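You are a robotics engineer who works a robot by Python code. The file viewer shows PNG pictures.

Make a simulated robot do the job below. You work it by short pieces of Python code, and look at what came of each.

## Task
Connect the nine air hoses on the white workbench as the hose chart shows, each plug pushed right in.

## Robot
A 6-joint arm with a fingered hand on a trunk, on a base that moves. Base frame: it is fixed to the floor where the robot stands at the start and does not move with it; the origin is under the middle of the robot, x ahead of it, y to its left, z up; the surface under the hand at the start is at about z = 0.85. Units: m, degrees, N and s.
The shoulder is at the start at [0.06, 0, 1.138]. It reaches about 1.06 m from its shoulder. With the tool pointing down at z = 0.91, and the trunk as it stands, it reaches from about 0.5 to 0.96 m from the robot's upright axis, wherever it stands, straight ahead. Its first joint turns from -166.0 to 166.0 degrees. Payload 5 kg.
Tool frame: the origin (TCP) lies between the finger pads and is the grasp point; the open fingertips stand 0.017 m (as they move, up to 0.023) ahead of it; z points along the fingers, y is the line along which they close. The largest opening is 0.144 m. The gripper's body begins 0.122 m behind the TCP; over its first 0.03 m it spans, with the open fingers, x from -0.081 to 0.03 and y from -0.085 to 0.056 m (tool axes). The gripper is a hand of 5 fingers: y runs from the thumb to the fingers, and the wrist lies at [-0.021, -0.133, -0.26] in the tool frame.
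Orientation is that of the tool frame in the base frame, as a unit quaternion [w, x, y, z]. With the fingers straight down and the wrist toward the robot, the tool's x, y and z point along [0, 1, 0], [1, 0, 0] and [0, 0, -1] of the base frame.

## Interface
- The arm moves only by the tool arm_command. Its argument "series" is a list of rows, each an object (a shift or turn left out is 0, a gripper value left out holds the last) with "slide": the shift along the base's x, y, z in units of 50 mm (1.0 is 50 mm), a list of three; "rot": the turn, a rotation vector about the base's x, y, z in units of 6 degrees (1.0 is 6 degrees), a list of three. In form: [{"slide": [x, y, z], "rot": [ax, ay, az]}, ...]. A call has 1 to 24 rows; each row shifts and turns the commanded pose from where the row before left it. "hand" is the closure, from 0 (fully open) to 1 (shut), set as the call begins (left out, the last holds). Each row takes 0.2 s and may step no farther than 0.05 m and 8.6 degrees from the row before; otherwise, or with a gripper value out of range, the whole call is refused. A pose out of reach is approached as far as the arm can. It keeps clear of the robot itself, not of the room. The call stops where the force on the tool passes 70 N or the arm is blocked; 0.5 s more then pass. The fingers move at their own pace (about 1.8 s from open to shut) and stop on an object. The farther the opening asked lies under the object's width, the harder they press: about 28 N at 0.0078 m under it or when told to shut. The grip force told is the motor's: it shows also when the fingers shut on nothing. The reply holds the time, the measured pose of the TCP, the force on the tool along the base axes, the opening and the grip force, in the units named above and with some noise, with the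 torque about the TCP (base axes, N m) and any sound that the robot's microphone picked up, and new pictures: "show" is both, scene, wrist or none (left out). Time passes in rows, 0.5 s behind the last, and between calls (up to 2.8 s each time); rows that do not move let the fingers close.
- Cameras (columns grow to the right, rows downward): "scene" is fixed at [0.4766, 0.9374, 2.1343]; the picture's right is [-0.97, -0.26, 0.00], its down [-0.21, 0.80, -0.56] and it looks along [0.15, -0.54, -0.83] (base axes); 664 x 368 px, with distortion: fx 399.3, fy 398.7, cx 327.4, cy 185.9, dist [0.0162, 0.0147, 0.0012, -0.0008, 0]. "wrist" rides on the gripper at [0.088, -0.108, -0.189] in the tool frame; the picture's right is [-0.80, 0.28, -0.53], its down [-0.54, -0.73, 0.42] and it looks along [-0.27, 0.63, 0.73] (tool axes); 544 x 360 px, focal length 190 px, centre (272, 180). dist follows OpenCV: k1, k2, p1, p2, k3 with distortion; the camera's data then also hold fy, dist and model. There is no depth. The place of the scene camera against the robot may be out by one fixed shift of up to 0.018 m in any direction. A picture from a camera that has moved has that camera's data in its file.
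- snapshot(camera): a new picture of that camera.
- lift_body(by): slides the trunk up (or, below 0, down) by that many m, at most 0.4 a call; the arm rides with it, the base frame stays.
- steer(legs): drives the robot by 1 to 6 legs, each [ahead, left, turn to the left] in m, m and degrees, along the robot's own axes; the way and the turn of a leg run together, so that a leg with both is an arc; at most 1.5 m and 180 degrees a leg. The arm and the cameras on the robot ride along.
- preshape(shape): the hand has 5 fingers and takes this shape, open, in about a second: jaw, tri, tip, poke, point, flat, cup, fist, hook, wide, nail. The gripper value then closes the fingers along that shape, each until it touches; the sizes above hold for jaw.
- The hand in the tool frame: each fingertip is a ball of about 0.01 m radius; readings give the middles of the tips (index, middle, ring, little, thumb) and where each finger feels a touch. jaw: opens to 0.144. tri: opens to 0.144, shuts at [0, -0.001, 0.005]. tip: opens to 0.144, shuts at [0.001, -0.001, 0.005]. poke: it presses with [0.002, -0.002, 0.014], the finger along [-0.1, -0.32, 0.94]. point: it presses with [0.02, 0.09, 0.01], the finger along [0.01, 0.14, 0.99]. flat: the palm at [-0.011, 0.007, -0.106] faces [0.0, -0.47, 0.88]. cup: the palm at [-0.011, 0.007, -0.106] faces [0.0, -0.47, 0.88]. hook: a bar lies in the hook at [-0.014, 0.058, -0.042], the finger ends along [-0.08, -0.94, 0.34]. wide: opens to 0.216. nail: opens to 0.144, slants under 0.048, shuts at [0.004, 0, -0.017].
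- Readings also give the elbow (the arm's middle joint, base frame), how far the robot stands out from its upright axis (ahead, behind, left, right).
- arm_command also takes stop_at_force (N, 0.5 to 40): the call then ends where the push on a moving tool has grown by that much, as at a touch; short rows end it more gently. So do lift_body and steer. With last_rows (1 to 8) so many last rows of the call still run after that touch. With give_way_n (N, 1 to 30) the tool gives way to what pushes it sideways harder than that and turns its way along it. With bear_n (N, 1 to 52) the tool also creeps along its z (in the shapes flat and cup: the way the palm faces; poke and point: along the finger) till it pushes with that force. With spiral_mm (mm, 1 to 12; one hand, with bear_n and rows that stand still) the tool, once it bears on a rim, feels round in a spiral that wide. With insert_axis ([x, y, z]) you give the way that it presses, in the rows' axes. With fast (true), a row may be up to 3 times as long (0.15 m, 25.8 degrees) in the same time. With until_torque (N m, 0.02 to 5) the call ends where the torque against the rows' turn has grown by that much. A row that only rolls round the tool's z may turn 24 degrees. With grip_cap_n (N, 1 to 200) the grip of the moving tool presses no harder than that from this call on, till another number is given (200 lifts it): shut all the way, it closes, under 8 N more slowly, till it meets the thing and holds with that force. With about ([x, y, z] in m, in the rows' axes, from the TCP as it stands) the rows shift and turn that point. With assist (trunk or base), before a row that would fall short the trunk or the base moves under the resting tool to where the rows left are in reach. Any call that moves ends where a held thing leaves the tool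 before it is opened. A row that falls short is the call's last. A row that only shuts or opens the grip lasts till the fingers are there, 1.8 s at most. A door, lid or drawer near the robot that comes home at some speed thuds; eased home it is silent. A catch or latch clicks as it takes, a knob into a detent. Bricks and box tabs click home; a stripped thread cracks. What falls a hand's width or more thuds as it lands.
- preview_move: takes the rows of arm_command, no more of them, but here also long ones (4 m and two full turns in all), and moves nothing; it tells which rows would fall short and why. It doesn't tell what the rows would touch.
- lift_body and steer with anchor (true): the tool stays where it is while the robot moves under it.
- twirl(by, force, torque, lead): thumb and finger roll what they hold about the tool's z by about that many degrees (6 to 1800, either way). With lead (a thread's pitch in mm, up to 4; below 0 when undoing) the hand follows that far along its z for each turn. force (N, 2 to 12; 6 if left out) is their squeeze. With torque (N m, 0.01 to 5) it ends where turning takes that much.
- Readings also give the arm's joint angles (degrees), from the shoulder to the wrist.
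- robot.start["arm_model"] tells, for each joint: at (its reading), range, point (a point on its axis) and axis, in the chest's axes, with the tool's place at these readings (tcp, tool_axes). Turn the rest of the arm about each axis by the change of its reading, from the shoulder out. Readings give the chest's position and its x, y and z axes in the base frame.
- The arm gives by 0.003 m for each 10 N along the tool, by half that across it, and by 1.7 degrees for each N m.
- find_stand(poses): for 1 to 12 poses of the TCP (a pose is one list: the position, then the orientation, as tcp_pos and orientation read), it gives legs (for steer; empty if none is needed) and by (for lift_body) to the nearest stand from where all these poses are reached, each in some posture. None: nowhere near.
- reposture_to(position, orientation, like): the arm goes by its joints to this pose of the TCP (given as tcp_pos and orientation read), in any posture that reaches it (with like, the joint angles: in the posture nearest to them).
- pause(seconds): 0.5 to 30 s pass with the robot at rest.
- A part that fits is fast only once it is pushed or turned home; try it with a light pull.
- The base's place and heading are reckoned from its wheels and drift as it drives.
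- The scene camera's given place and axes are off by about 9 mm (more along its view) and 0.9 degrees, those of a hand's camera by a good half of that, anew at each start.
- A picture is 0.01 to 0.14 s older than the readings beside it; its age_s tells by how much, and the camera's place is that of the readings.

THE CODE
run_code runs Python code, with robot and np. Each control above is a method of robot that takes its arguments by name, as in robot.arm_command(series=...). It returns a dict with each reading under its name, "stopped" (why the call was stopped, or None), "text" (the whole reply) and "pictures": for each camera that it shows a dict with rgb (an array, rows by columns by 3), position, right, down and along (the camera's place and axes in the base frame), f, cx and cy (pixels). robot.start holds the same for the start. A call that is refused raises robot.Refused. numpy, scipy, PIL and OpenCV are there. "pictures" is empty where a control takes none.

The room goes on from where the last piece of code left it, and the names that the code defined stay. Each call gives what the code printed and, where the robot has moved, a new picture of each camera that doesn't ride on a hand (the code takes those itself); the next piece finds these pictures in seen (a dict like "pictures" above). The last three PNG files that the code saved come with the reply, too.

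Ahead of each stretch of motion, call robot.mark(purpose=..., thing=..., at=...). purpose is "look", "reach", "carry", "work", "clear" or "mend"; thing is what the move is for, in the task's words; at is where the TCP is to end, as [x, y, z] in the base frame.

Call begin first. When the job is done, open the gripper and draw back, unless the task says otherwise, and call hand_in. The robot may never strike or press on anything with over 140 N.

Request:
begin()

```text
The code runs in /workdir/runs/start0.
t: 0.0
tcp_pos: [0.4431, -0.2658, 1.226]
orientation: [0.0, 0.708, 0.706, 0.0]
wrist_force: [-0.3, 1.1, -0.3]
torque: [0.0, 0.01, -0.02]
gripper_width: 0.1437
finger_force: 0.1
shape: jaw
fingertips: [[0.0091, 0.0803, 0.0044], [-0.0161, 0.0815, 0.0054], [-0.0394, 0.0837, -0.0002], [-0.0605, 0.0796, -0.0256], [-0.0001, -0.083, 0.0028]]
joint angles: [49.1, -11.5, 0.0, 107.9, 11.3, 72.1, -79.0]
elbow: [0.04, 0.0217, 1.4936]
trunk travel left (down, up): [-0.547, 0.043]
robot x, y, heading: [-0.0032, -0.0034, 0.0]
stands out: [0.55, 0.319, 0.319, 0.355]
chest position: [-0.0, 0.0011, 1.1385]
chest axes: [[1.0, 0.0, -0.0003], [0.0, 1.0, 0.0002], [0.0003, -0.0002, 1.0]]
at 0 s; pictures: scene
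```

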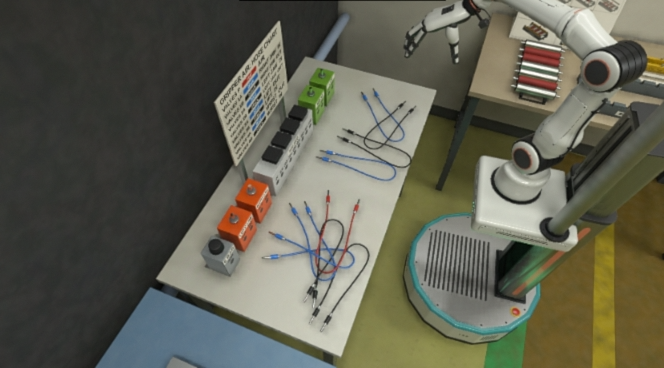

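```python
from PIL import Image
import cv2, json
print({k:v for k,v in robot.start.items() if k not in('pictures',)})
r=robot.snapshot(camera='wrist')
r2=robot.snapshot(camera='scene')
print(r['text'])
for rr in (r,r2):
    for k,p in rr['pictures'].items():
        print(k,{a:b for a,b in p.items() if a!='rgb'})
        im=Image.fromarray(p['rgb'])
        im.resize((im.width*3,im.height*3),Image.LANCZOS).save(f'{k}0.png')
```

```text
{'stopped': None, 'text': 't: 0.0\ntcp_pos: [0.4431, -0.2658, 1.226]\norientation: [0.0, 0.708, 0.706, 0.0]\nwrist_force: [-0.3, 1.1, -0.3]\ntorque: [0.0, 0.01, -0.02]\ngripper_width: 0.1437\nfinger_force: 0.1\nshape: jaw\nfingertips: [[0.0091, 0.0803, 0.0044], [-0.0161, 0.0815, 0.0054], [-0.0394, 0.0837, -0.0002], [-0.0605, 0.0796, -0.0256], [-0.0001, -0.083, 0.0028]]\njoint angles: [49.1, -11.5, 0.0, 107.9, 11.3, 72.1, -79.0]\nelbow: [0.04, 0.0217, 1.4936]\ntrunk travel left (down, up): [-0.547, 0.043]\nrobot x, y, heading: [-0.0032, -0.0034, 0.0]\nstands out: [0.55, 0.319, 0.319, 0.355]\nchest position: [-0.0, 0.0011, 1.1385]\nchest axes: [[1.0, 0.0, -0.0003], [0.0, 1.0, 0.0002], [0.0003, -0.0002, 1.0]]', 't': 0.0, 'tcp_pos': [0.4431, -0.2658, 1.226], 'orientation': [0.0, 0.708, 0.706, 0.0], 'wrist_force': [-0.3, 1.1, -0.3], 'torque': [0.0, 0.01, -0.02], 'gripper_width': 0.1437, 'finger_force': 0.1, 'shape': 'jaw', 'fingertips': [[0.0091, 0.0803, 0.0044], [-0.0161, 0.0815, 0.0054], [-0.0394, 0.0837, -0.0002], [-0.0605, 0.0796, -0.0256], [-0.0001, -0.083, 0.0028]], 'joint angles': [49.1, -11.5, 0.0, 107.9, 11.3, 72.1, -79.0], 'elbow': [0.04, 0.0217, 1.4936], 'trunk travel left (down, up)': [-0.547, 0.043], 'robot x, y, heading': [-0.0032, -0.0034, 0.0], 'stands out': [0.55, 0.319, 0.319, 0.355], 'chest position': [-0.0, 0.0011, 1.1385],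 'chest axes': [[1.0, 0.0, -0.0003], [0.0, 1.0, 0.0002], [0.0003, -0.0002, 1.0]], 'arm_model': {'at': [49.13, -11.45, 0.0, 107.89, 11.27, 72.08, -78.97], 'range': [[-164.0, 164.0], [-84.0, 118.0], [0.0, 0.0], [2.0, 147.0], [-164.0, 164.0], [-164.0, 164.0], [-172.0, 172.0]], 'point': [[0.0597, 0.0002, -0.1714], [0.0597, 0.0002, 0.0003], [0.0459, 0.0161, 0.1043], [0.0387, 0.0244, 0.3547], [0.127, -0.0776, 0.3789], [0.3084, -0.2873, 0.3477], [0.3505, -0.2873, 0.2919]], 'axis': [[0.0003, -0.0002, -1.0], [0.7562, 0.6543, 0.0001], [0.0, 0.0, 0.0], [0.7562, 0.6543, 0.0001], [0.6503, -0.7515, -0.1118], [0.9798, 0.1655, 0.1123], [0.602, -0.0002, -0.7985]], 'slides': [False, False, False, False, False, False, False], 'tcp': [0.4418, -0.266, 0.0876], 'tool_axes': [[0.0001, 1.0, -0.0002], [1.0, -0.0001, 0.0003], [0.0003, -0.0002, -1.0]]}}
taken
wrist {'position': array([ 0.3353, -0.1787,  1.4131]), 'right': array([ 0.2839, -0.7977,  0.532 ]), 'down': array([-0.7258, -0.5413, -0.4245]), 'along': array([ 0.6266, -0.2656, -0.7327]), 'f': 190.1, 'cx': 272.0, 'cy': 180.0, 'age_s': 0.039}
scene {'position': array([0.4766, 0.9374, 2.1343]), 'right': array([-0.9659, -0.2591,  0.    ]), 'down': array([-0.2144,  0.7994, -0.5613]), 'along': array([ 0.1454, -0.5422, -0.8276]), 'f': 399.3, 'cx': 327.4, 'cy': 185.9, 'fy': 398.7, 'dist': array([ 0.0162,  0.0147,  0.0012, -0.0008,  0.    ]), 'model': 'radial', 'age_s': 0.063}
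at 0 s; pictures: wrist0.png, scene0.png
```

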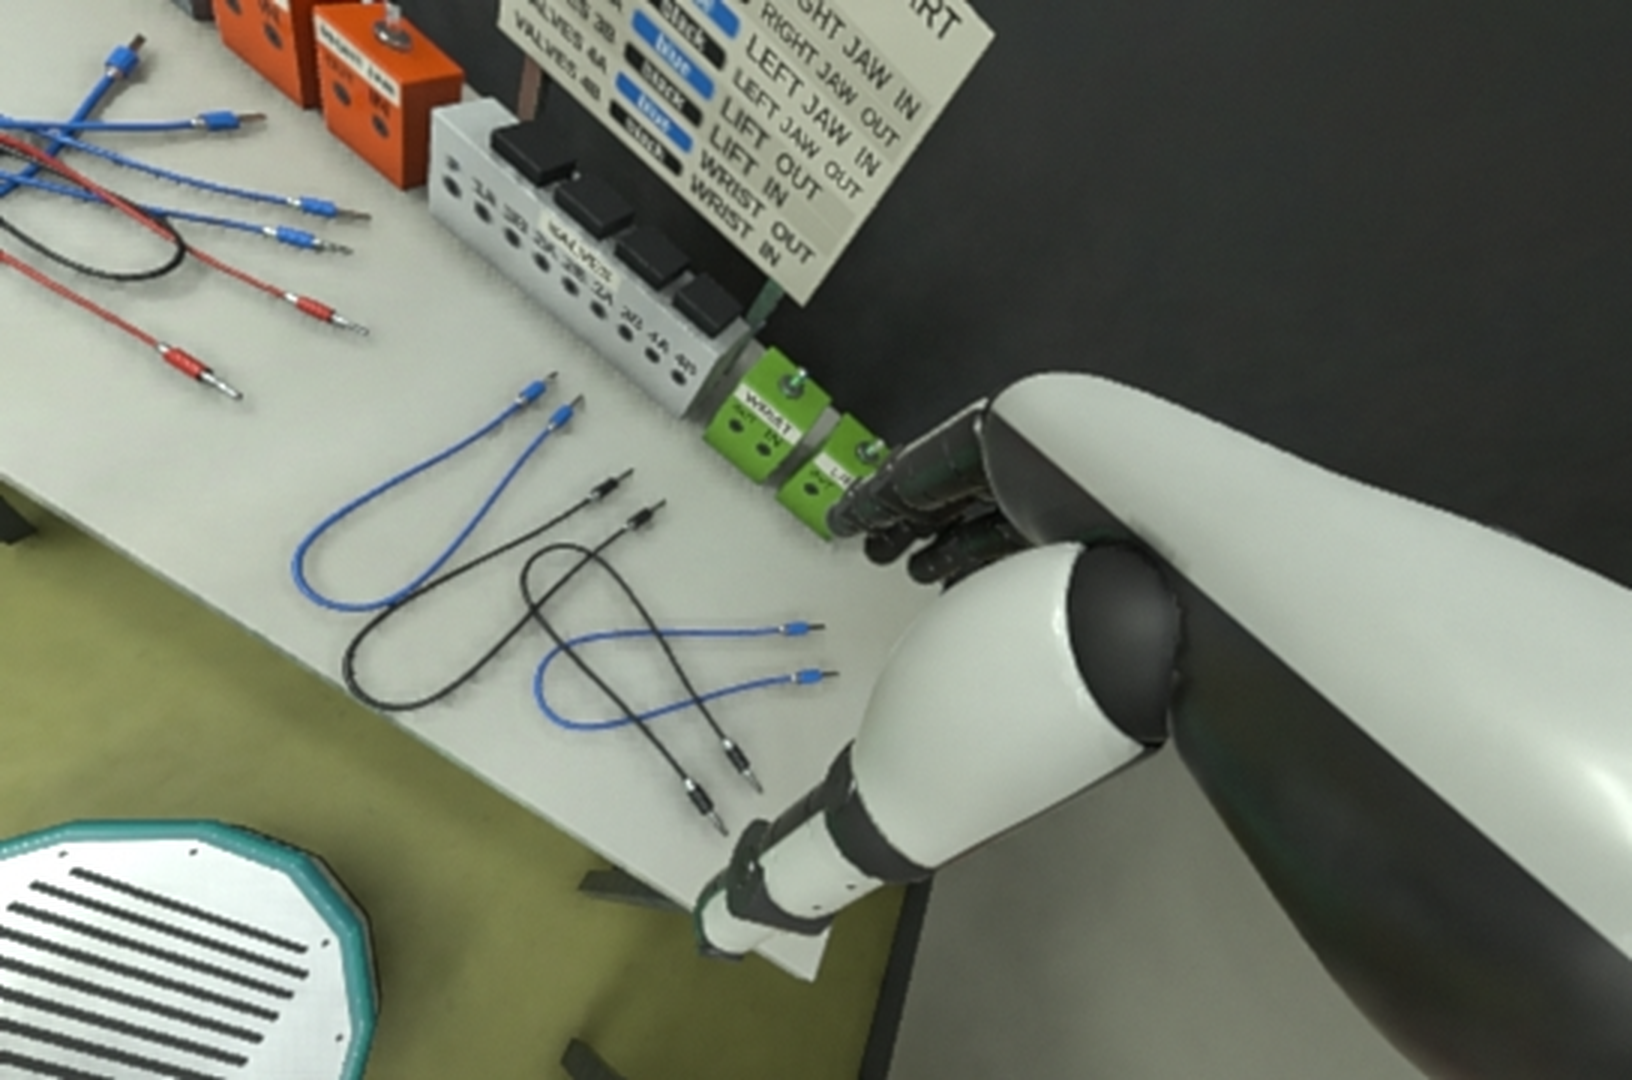

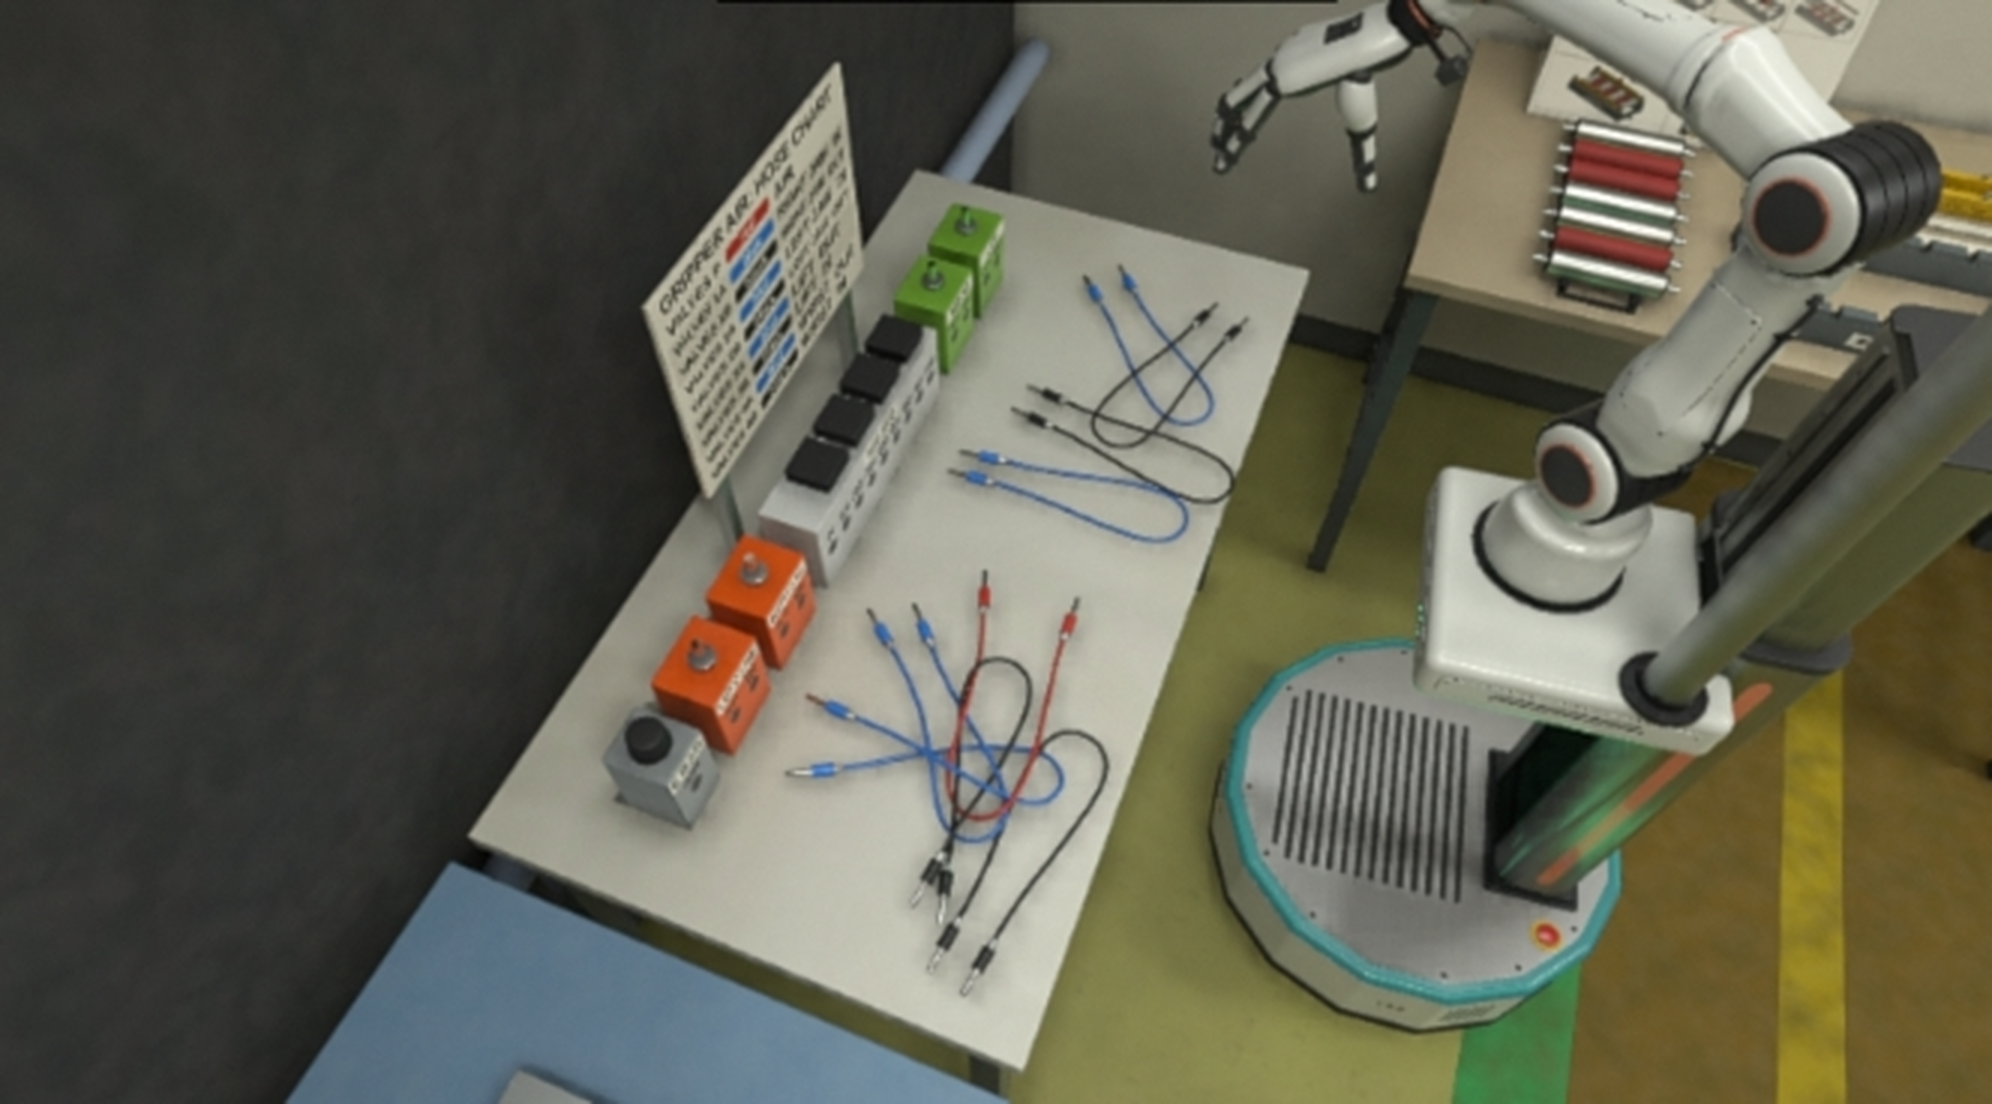

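```python
from scipy.spatial.transform import Rotation as Rot
def snap(cam,n=6):
    ps=[robot.snapshot(camera=cam)['pictures'][cam] for i in range(n)]
    p=dict(ps[-1]); p['rgb']=np.mean([q['rgb'].astype(float) for q in ps],0)
    p['poss']=[q['position'] for q in ps]
    return p
def crop(p,box,s,name,grid=True,gam=1.0,marks=None):
    a=p['rgb'] if isinstance(p,dict) else p
    x0,y0,x1,y1=box
    a=(255*(np.clip(a,0,255)/255)**gam).astype(np.uint8)
    im=cv2.resize(a[y0:y1,x0:x1],None,fx=s,fy=s,interpolation=cv2.INTER_LANCZOS4)
    im=np.ascontiguousarray(im)
    if grid:
        st=10 if s>=6 else 20
        for x in range((x0//st+1)*st,x1,st):
            X=int((x-x0+0.5)*s); cv2.line(im,(X,0),(X,8),(255,255,0),1); cv2.putText(im,str(x),(X-12,20),0,0.4,(255,255,0),1)
        for y in range((y0//st+1)*st,y1,st):
            Y=int((y-y0+0.5)*s); cv2.line(im,(0,Y),(8,Y),(255,255,0),1); cv2.putText(im,str(y),(10,Y+4),0,0.4,(255,255,0),1)
    if marks is not None:
        for m in marks:
            X,Y=int((m[0]-x0+0.5)*s),int((m[1]-y0+0.5)*s)
            cv2.drawMarker(im,(X,Y),(255,0,255),cv2.MARKER_CROSS,9,1)
    if name: Image.fromarray(im).save(name)
    return im
S0=snap('scene',16); W0=snap('wrist',16)
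print(np.std(S0['poss'],0),np.std(W0['poss'],0))
crop(S0,(200,10,350,190),7,'a.png')
crop(S0,(190,170,390,350),6,'b.png')
crop(W0,(90,0,340,190),6,'c.png')
```

```text
[1.11022302e-16 1.11022302e-16 0.00000000e+00] [1.11022302e-16 5.55111512e-17 0.00000000e+00]
at 0 s; pictures: a.png, b.png, c.png
```

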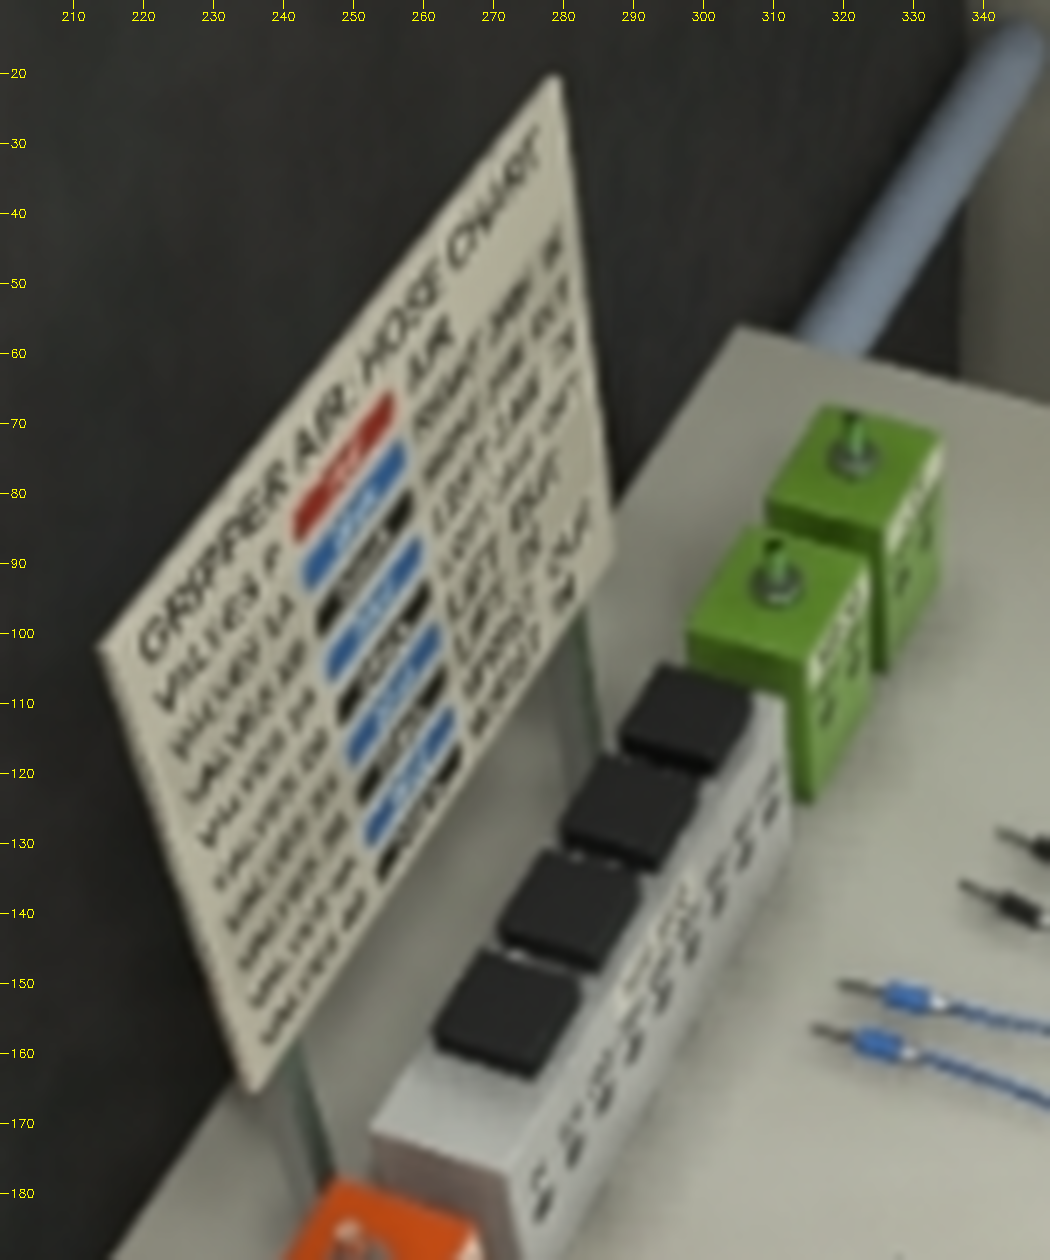

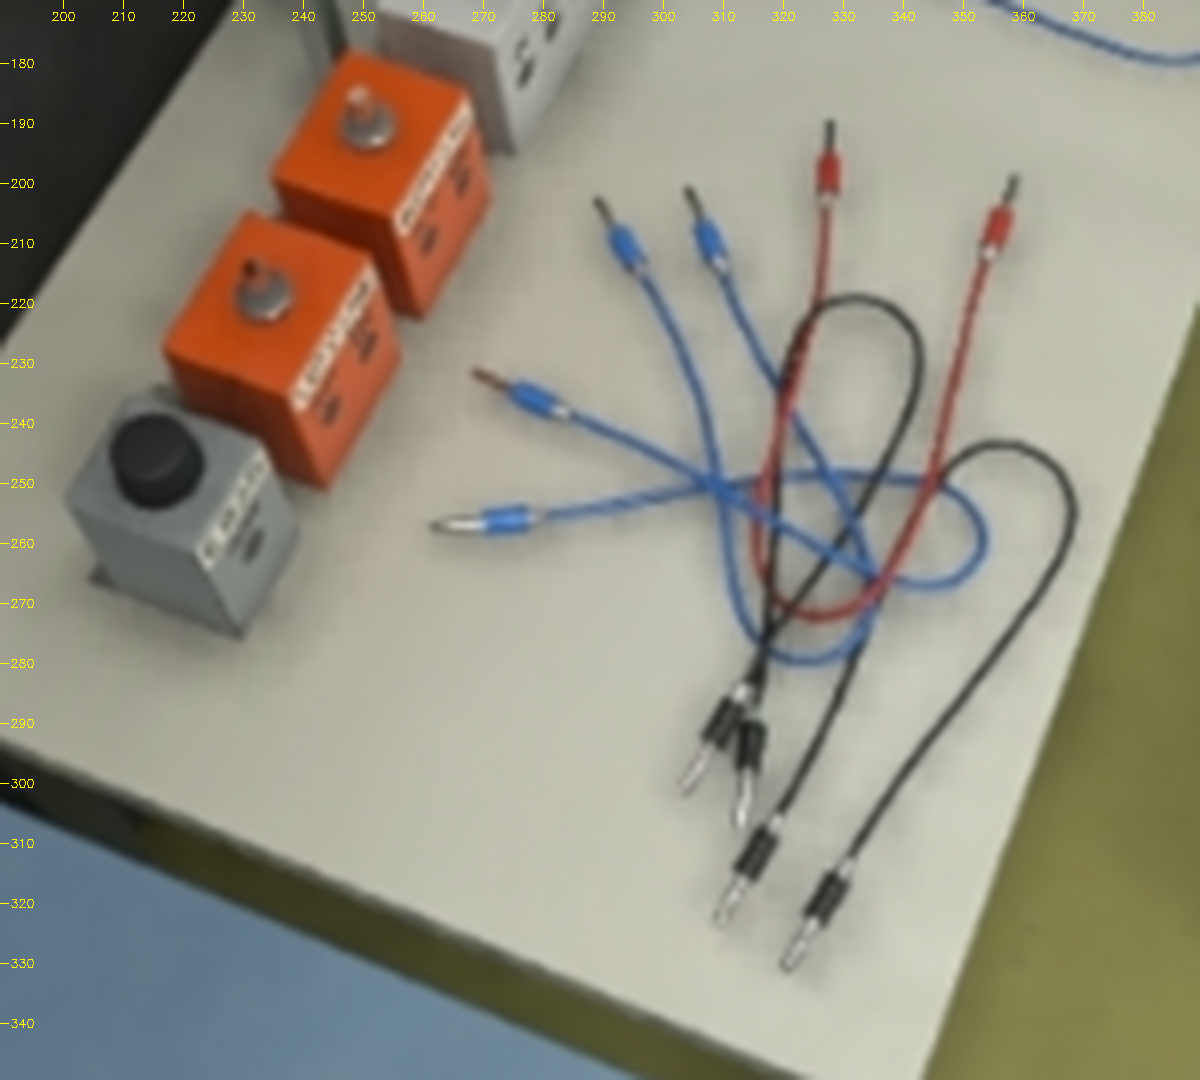

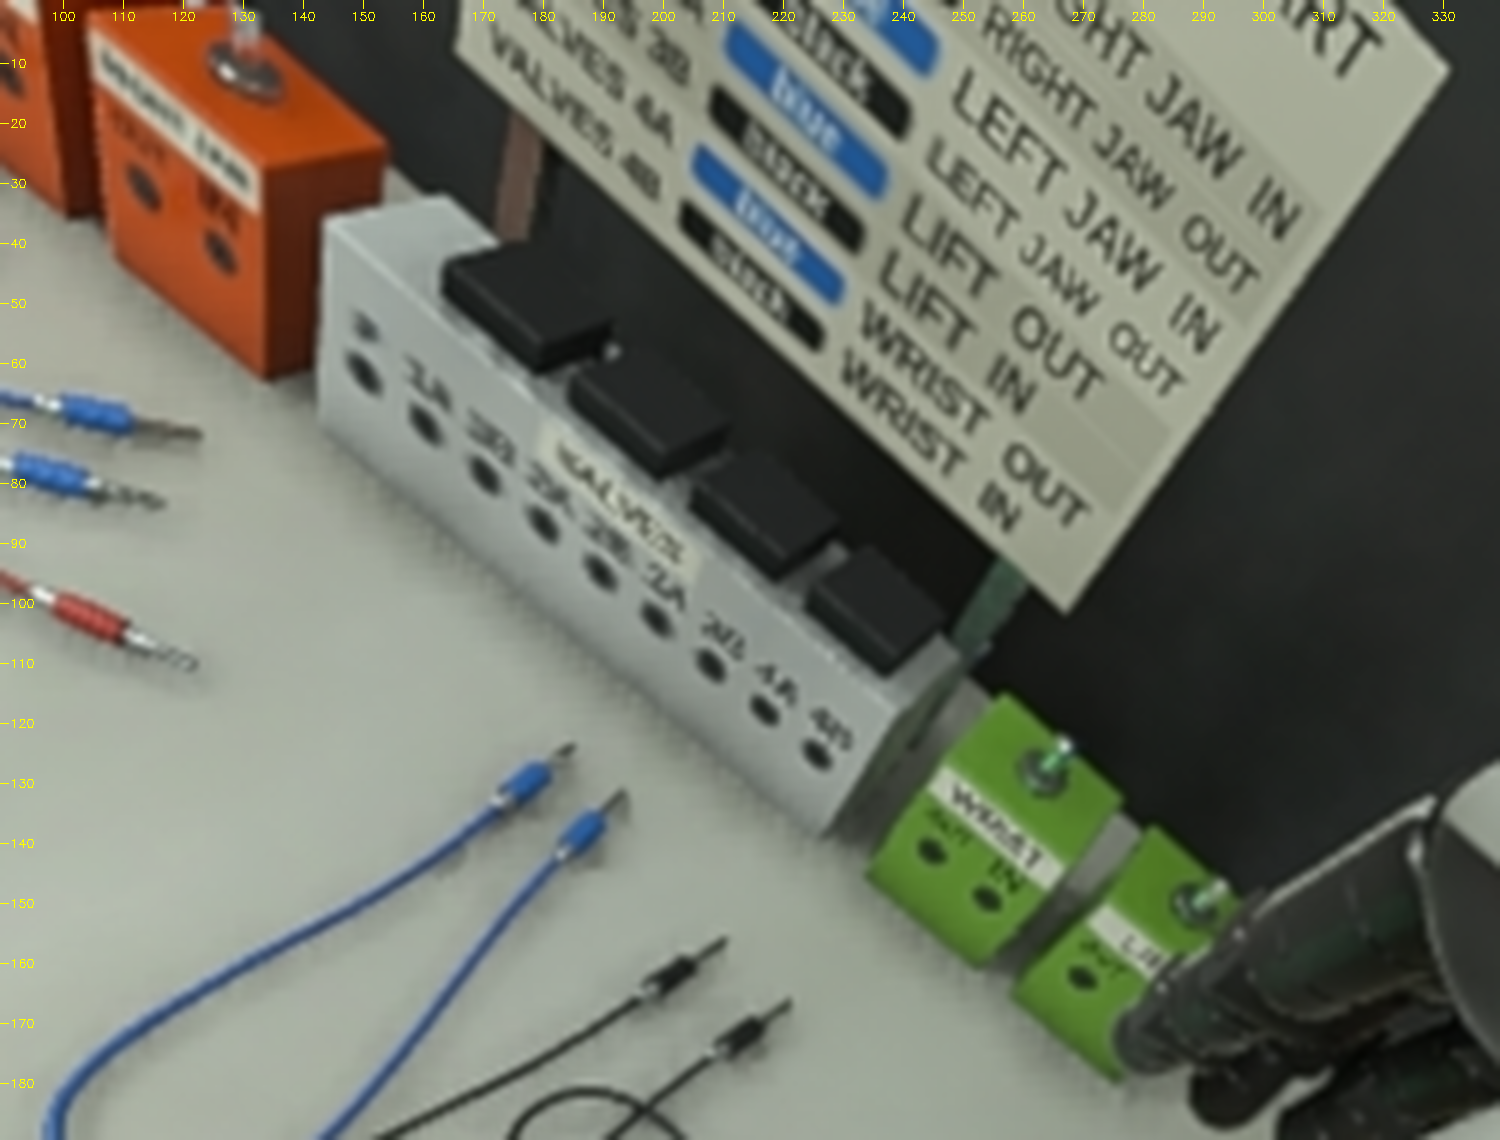

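```python
def Rc(p): return np.array([p['right'],p['down'],p['along']])
def proj(p,X):
    X=np.atleast_2d(X); c=(X-p['position'])@Rc(p).T
    x,y=c[:,0]/c[:,2],c[:,1]/c[:,2]
    if 'dist' in p:
        k1,k2,p1,p2,k3=p['dist']; r2=x*x+y*y; g=1+k1*r2+k2*r2*r2
        x,y=x*g+2*p1*x*y+p2*(r2+2*x*x), y*g+p1*(r2+2*y*y)+2*p2*x*y
    return np.c_[x*p['f']+p['cx'],y*p.get('fy',p['f'])+p['cy']]
def ray(p,uv):
    K=np.array([[p['f'],0,p['cx']],[0,p.get('fy',p['f']),p['cy']],[0,0,1]])
    n=cv2.undistortPoints(np.array(uv,float).reshape(-1,1,2),K,np.array(p.get('dist',np.zeros(5)),float)).reshape(-1,2)
    d=np.c_[n,np.ones(len(n))]@Rc(p); d/=np.linalg.norm(d,axis=1)[:,None]
    return d[0] if np.ndim(uv)==1 else d
def hit(p,uv,z,ax=2):
    d=ray(p,uv); t=(z-p['position'][ax])/d[...,ax]
    return p['position']+d*np.asarray(t)[...,None]
def tri(obs):
    A=np.zeros((3,3));b=np.zeros(3)
    for p,uv in obs:
        d=ray(p,uv);M=np.eye(3)-np.outer(d,d);A+=M;b+=M@p['position']
    X=np.linalg.solve(A,b)
    return X,[np.round(proj(p,X)[0]-uv,1) for p,uv in obs]
np.set_printoptions(precision=4,suppress=True,linewidth=160)
crop(S0,(310,70,445,195),8,'a.png')
crop(W0,(0,0,160,145),8,'b.png')
crop(W0,(160,110,310,290),7,'c.png')
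for nm,s,w in [('P',(276.8,182),(150.3,61.8)),('4B',(309.5,125),(225.6,125.4)),('bl1',(323.5,152.2),(177.7,129.8)),('bl2',(329,152.2),(187,137.6)),('red1',(327.5,198.5),(104.7,102.3)),('RJ out',(261,209.5),(113.5,30.5)),('chart',(278.7,20.3),(331,11)),('chartb',(287.3,89),(267,101.7)),('chartl',(235.3,166),(165,8)),('vb',(275,195),(142.3,71.2))]:
    print(nm,*tri([(S0,s),(W0,w)]))
```

```text
P [0.8759 0.1738 0.9227] [array([-0.3, -0.4]), array([-0.5,  0.2])]
4B [ 0.8364 -0.1234  0.9285] [array([ 0., -0.]), array([ 0., -0.])]
bl1 [ 0.7433 -0.0208  0.8942] [array([1.5, 1.7]), array([ 2.7, -1.4])]
bl2 [ 0.7362 -0.0485  0.878 ] [array([-0.4, -0.6]), array([-0.8,  0.4])]
red1 [0.6851 0.1659 0.8752] [array([-0.5, -0.5]), array([-0.9,  0.4])]
RJ out [0.8908 0.3005 0.9237] [array([-0.4, -0.5]), array([-0.6,  0.3])]
chart [ 0.9499 -0.195   1.33  ] [array([0. , 1.1]), array([ 1.5, -0.7])]
chartb [ 0.945  -0.1933  1.0337] [array([0. , 0.1]), array([ 0.1, -0. ])]
chartl [0.9979 0.2176 1.0316] [array([0.1, 0.2]), array([ 0.3, -0.1])]
vb [0.8794 0.1984 0.8666] [array([0.1, 0. ]), array([ 0.1, -0. ])]
at 0 s; pictures: a.png, b.png, c.png
```

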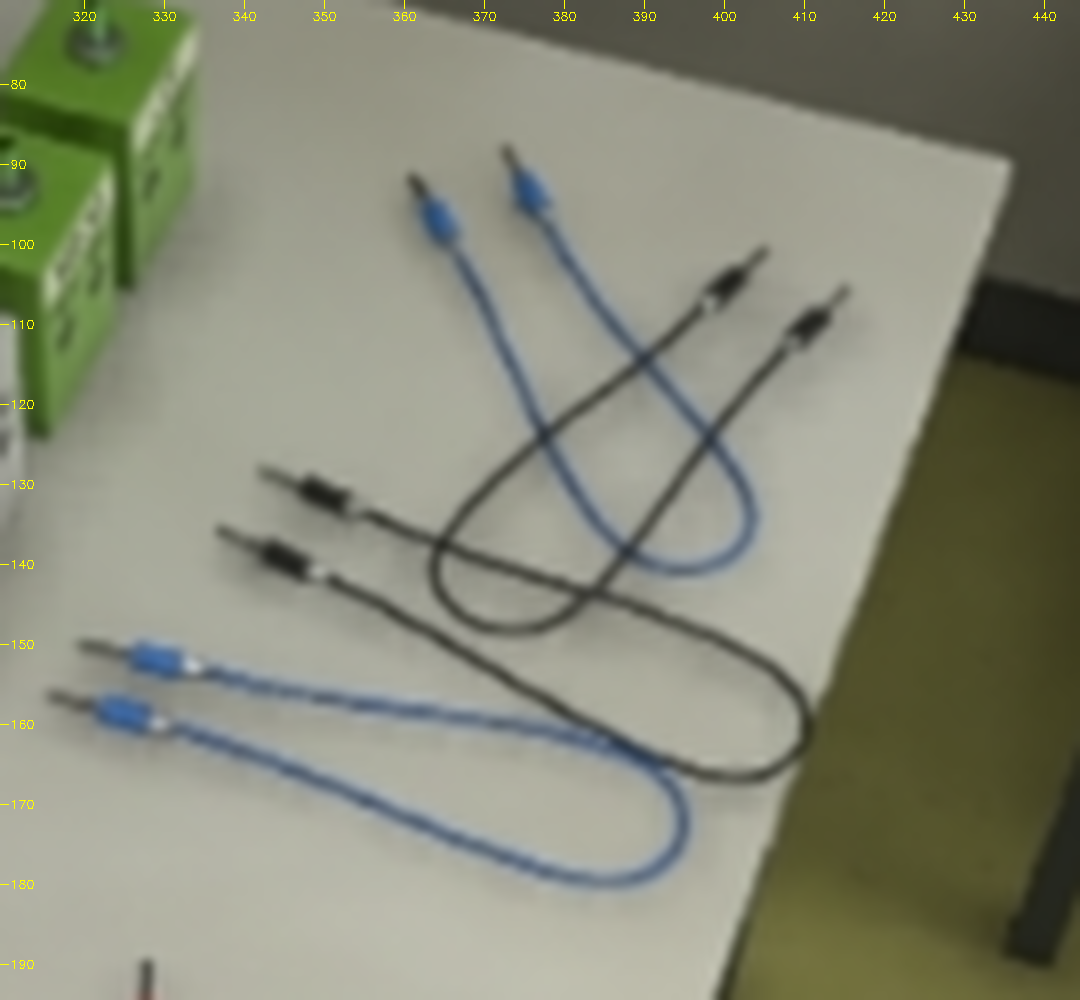

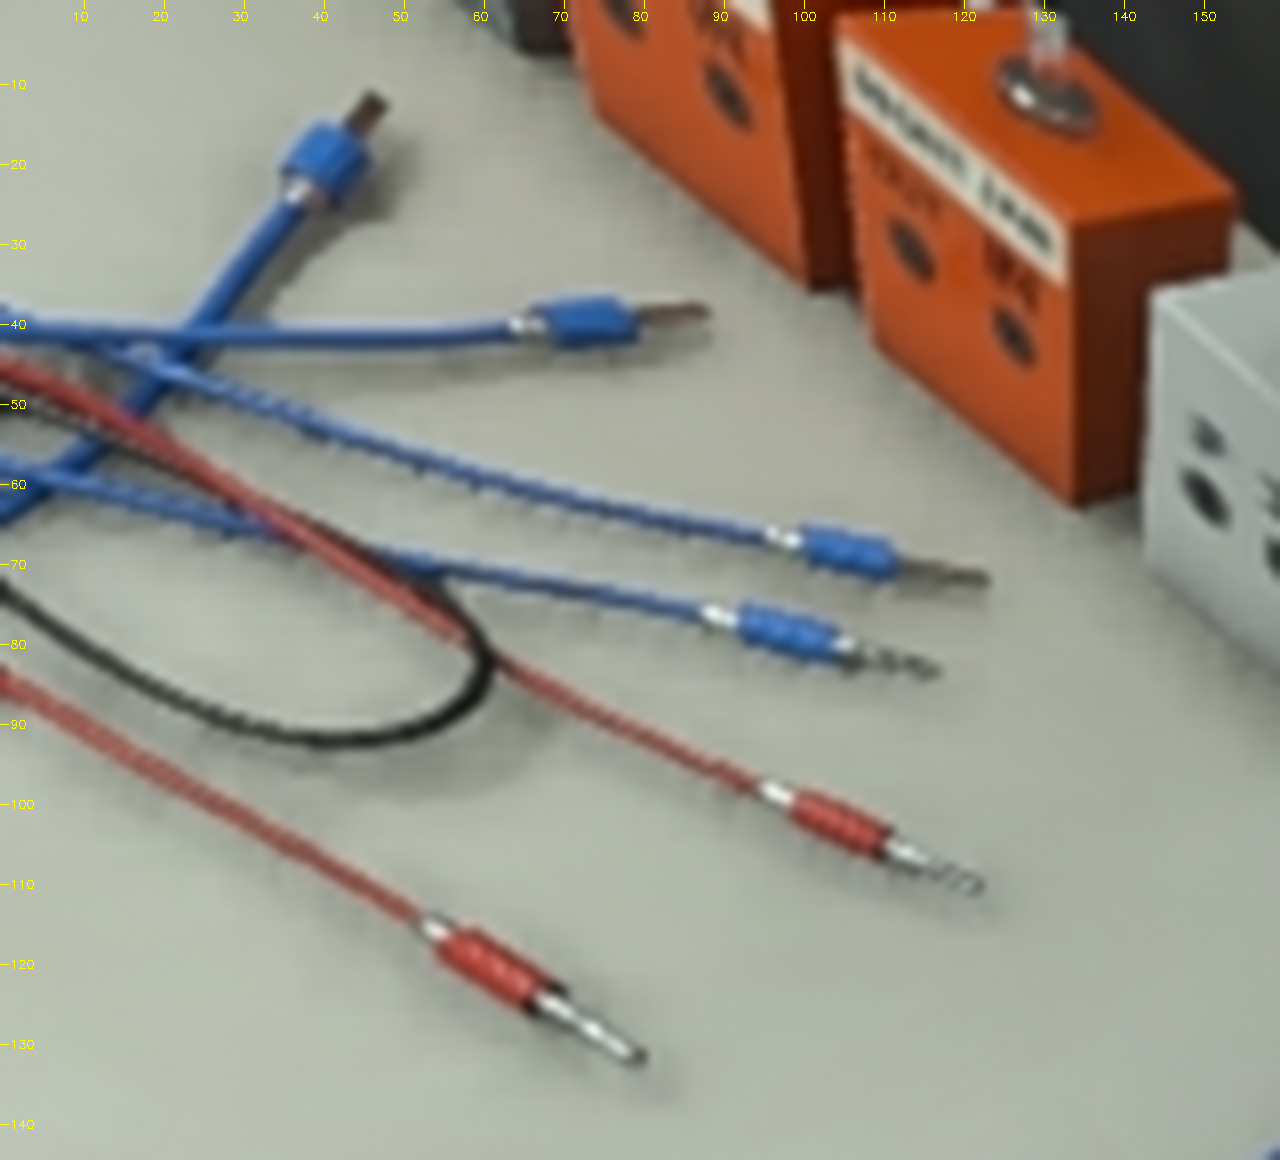

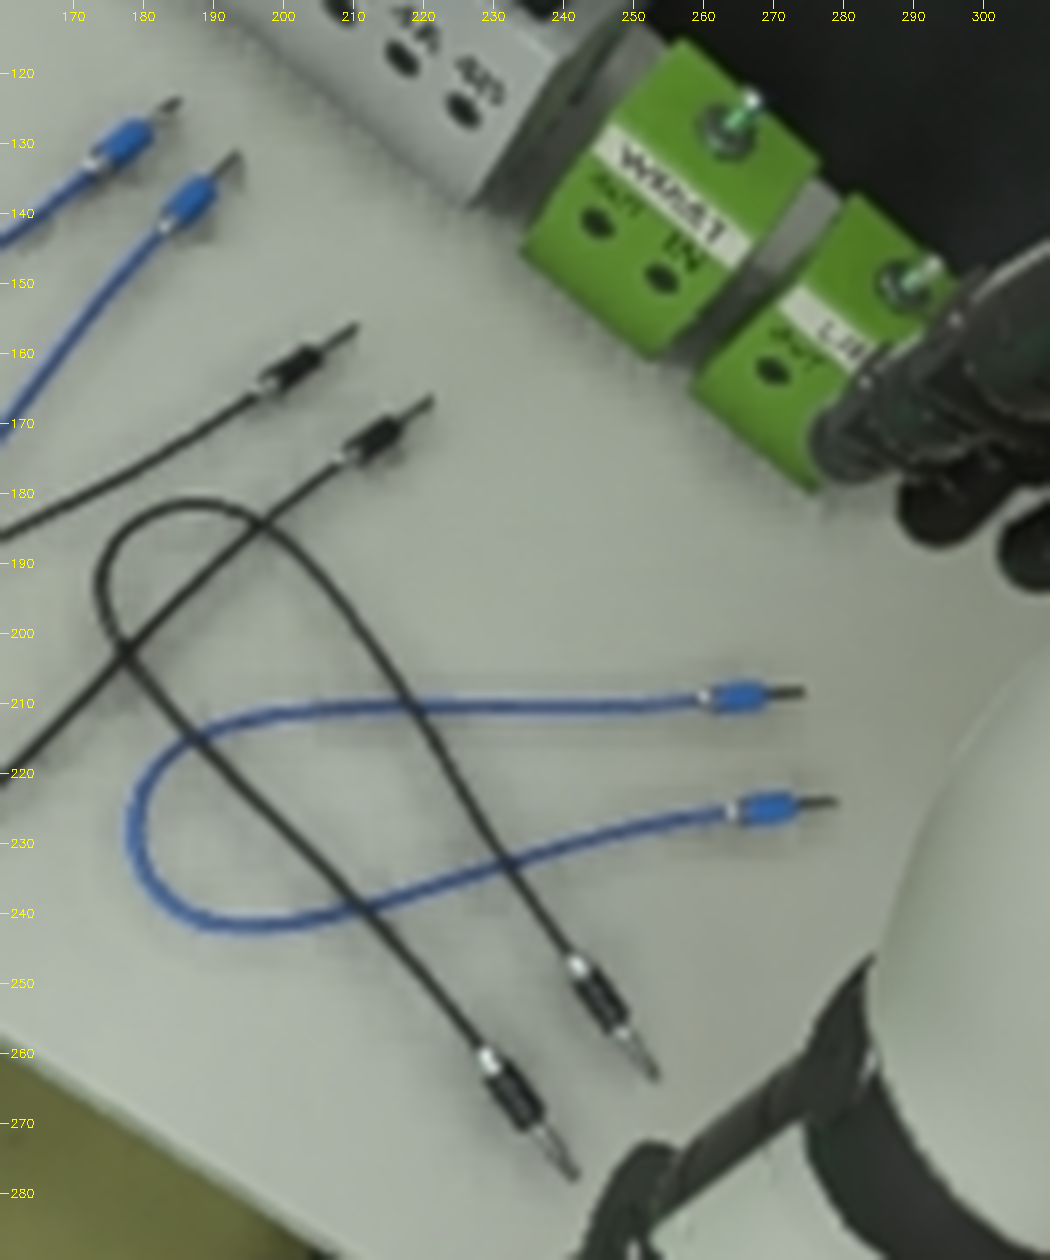

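```python
def ortho(p,O,U,V,w,h,res,name=None,gam=1.0):
    # O top-left, U right, V down
    nx,ny=int(w/res),int(h/res)
    g=np.mgrid[0:ny,0:nx]
    X=np.array(O)+g[1].reshape(-1,1)*res*np.array(U)+g[0].reshape(-1,1)*res*np.array(V)
    uv=proj(p,X).astype(np.float32).reshape(ny,nx,2)
    im=cv2.remap(p['rgb'].astype(np.float32),uv[...,0],uv[...,1],cv2.INTER_CUBIC)
    im=(255*(np.clip(im,0,255)/255)**gam).astype(np.uint8)
    if name: Image.fromarray(im).save(name)
    return im
def top(p,z,x0,x1,y0,y1,res,name,step=0.05,marks=None,gam=1.0):
    im=ortho(p,[x1,y1,z],[0,-1,0],[-1,0,0],y1-y0,x1-x0,res,gam=gam)
    for x in np.arange(np.ceil(x0/step)*step,x1,step):
        Y=int((x1-x)/res); cv2.line(im,(0,Y),(10,Y),(255,255,0),1); cv2.putText(im,'%.2f'%x,(12,Y+4),0,0.4,(255,255,0),1)
    for y in np.arange(np.ceil(y0/step)*step,y1,step):
        X=int((y1-y)/res); cv2.line(im,(X,0),(X,10),(255,255,0),1); cv2.putText(im,'%.2f'%y,(X-15,22),0,0.4,(255,255,0),1)
    if marks is not None:
        for m in marks: cv2.drawMarker(im,(int(round((y1-m[1])/res)),int(round((x1-m[0])/res))),(255,0,255),cv2.MARKER_CROSS,9,1)
    if name: Image.fromarray(im).save(name)
    return im
top(S0,0.87,0.35,1.1,-0.55,0.8,0.0008,'a.png')
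top(W0,0.87,0.35,1.1,-0.55,0.8,0.0008,'b.png')
for nm,s,w in [('bl a',(324.8,158.5),(177.2,129.8)),('bl b',(329,152.2),(186.8,138)),('bk a',(345,139),(201.3,162)),('bk b',(350,131.3),(213.2,172)),('bl c',(364.2,96.5),(265,209)),('bl d',(375.7,93.3),(269.3,225)),('bk c',(400.4,105.2),(245.3,252)),('bk d',(410.8,110),(233.2,266.3)),('red1',(327.5,198.5),(104.7,102.3)),('red2',(356,207.2),(61.5,120.5)),('ble',(293.4,210.5),(105.7,68.3)),('blf',(307.3,209.5),(98.2,78.8)),('blg',(278.3,236),(73,39.7)),('blh',(273.8,256.2),(40.3,19.8)),('corner',(436,89.7),(271,326))]:
    print(nm,*tri([(S0,s),(W0,w)]))
```

```text
bl a [ 0.7428 -0.012   0.8776] [array([-0.2, -0.3]), array([-0.4,  0.2])]
bl b [ 0.7359 -0.0488  0.877 ] [array([-0.3, -0.5]), array([-0.6,  0.4])]
bk a [ 0.6877 -0.1293  0.8804] [array([-0. , -0.1]), array([-0.1,  0.1])]
bk b [ 0.6781 -0.1758  0.8815] [array([-0.2, -0.3]), array([-0.4,  0.2])]
bl c [ 0.661  -0.3842  0.8887] [array([0.2, 0.2]), array([ 0.3, -0.2])]
bl d [ 0.6161 -0.4169  0.8901] [array([0.1, 0. ]), array([ 0.1, -0.1])]
bk c [ 0.5    -0.3695  0.8943] [array([-0.4, -0.4]), array([-0.7,  0.6])]
bk d [ 0.4525 -0.3524  0.8941] [array([-0.5, -0.4]), array([-0.9,  0.9])]
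red1 [0.6851 0.1659 0.8752] [array([-0.5, -0.5]), array([-0.9,  0.4])]
red2 [0.5748 0.1765 0.8772] [array([-0.8, -0.6]), array([-1.7,  0.7])]
ble [0.7913 0.2481 0.8736] [array([-0.3, -0.3]), array([-0.5,  0.2])]
blf [0.7436 0.2304 0.8728] [array([-0.3, -0.3]), array([-0.5,  0.2])]
blg [0.8126 0.3592 0.871 ] [array([-0.5, -0.5]), array([-0.9,  0.3])]
blh [0.803  0.4359 0.872 ] [array([-0.7, -0.7]), array([-1.4,  0.4])]
corner [ 0.3639 -0.5074  0.8947] [array([-0.9, -0.6]), array([-1.2,  1.8])]
at 0 s; pictures: a.png, b.png
```

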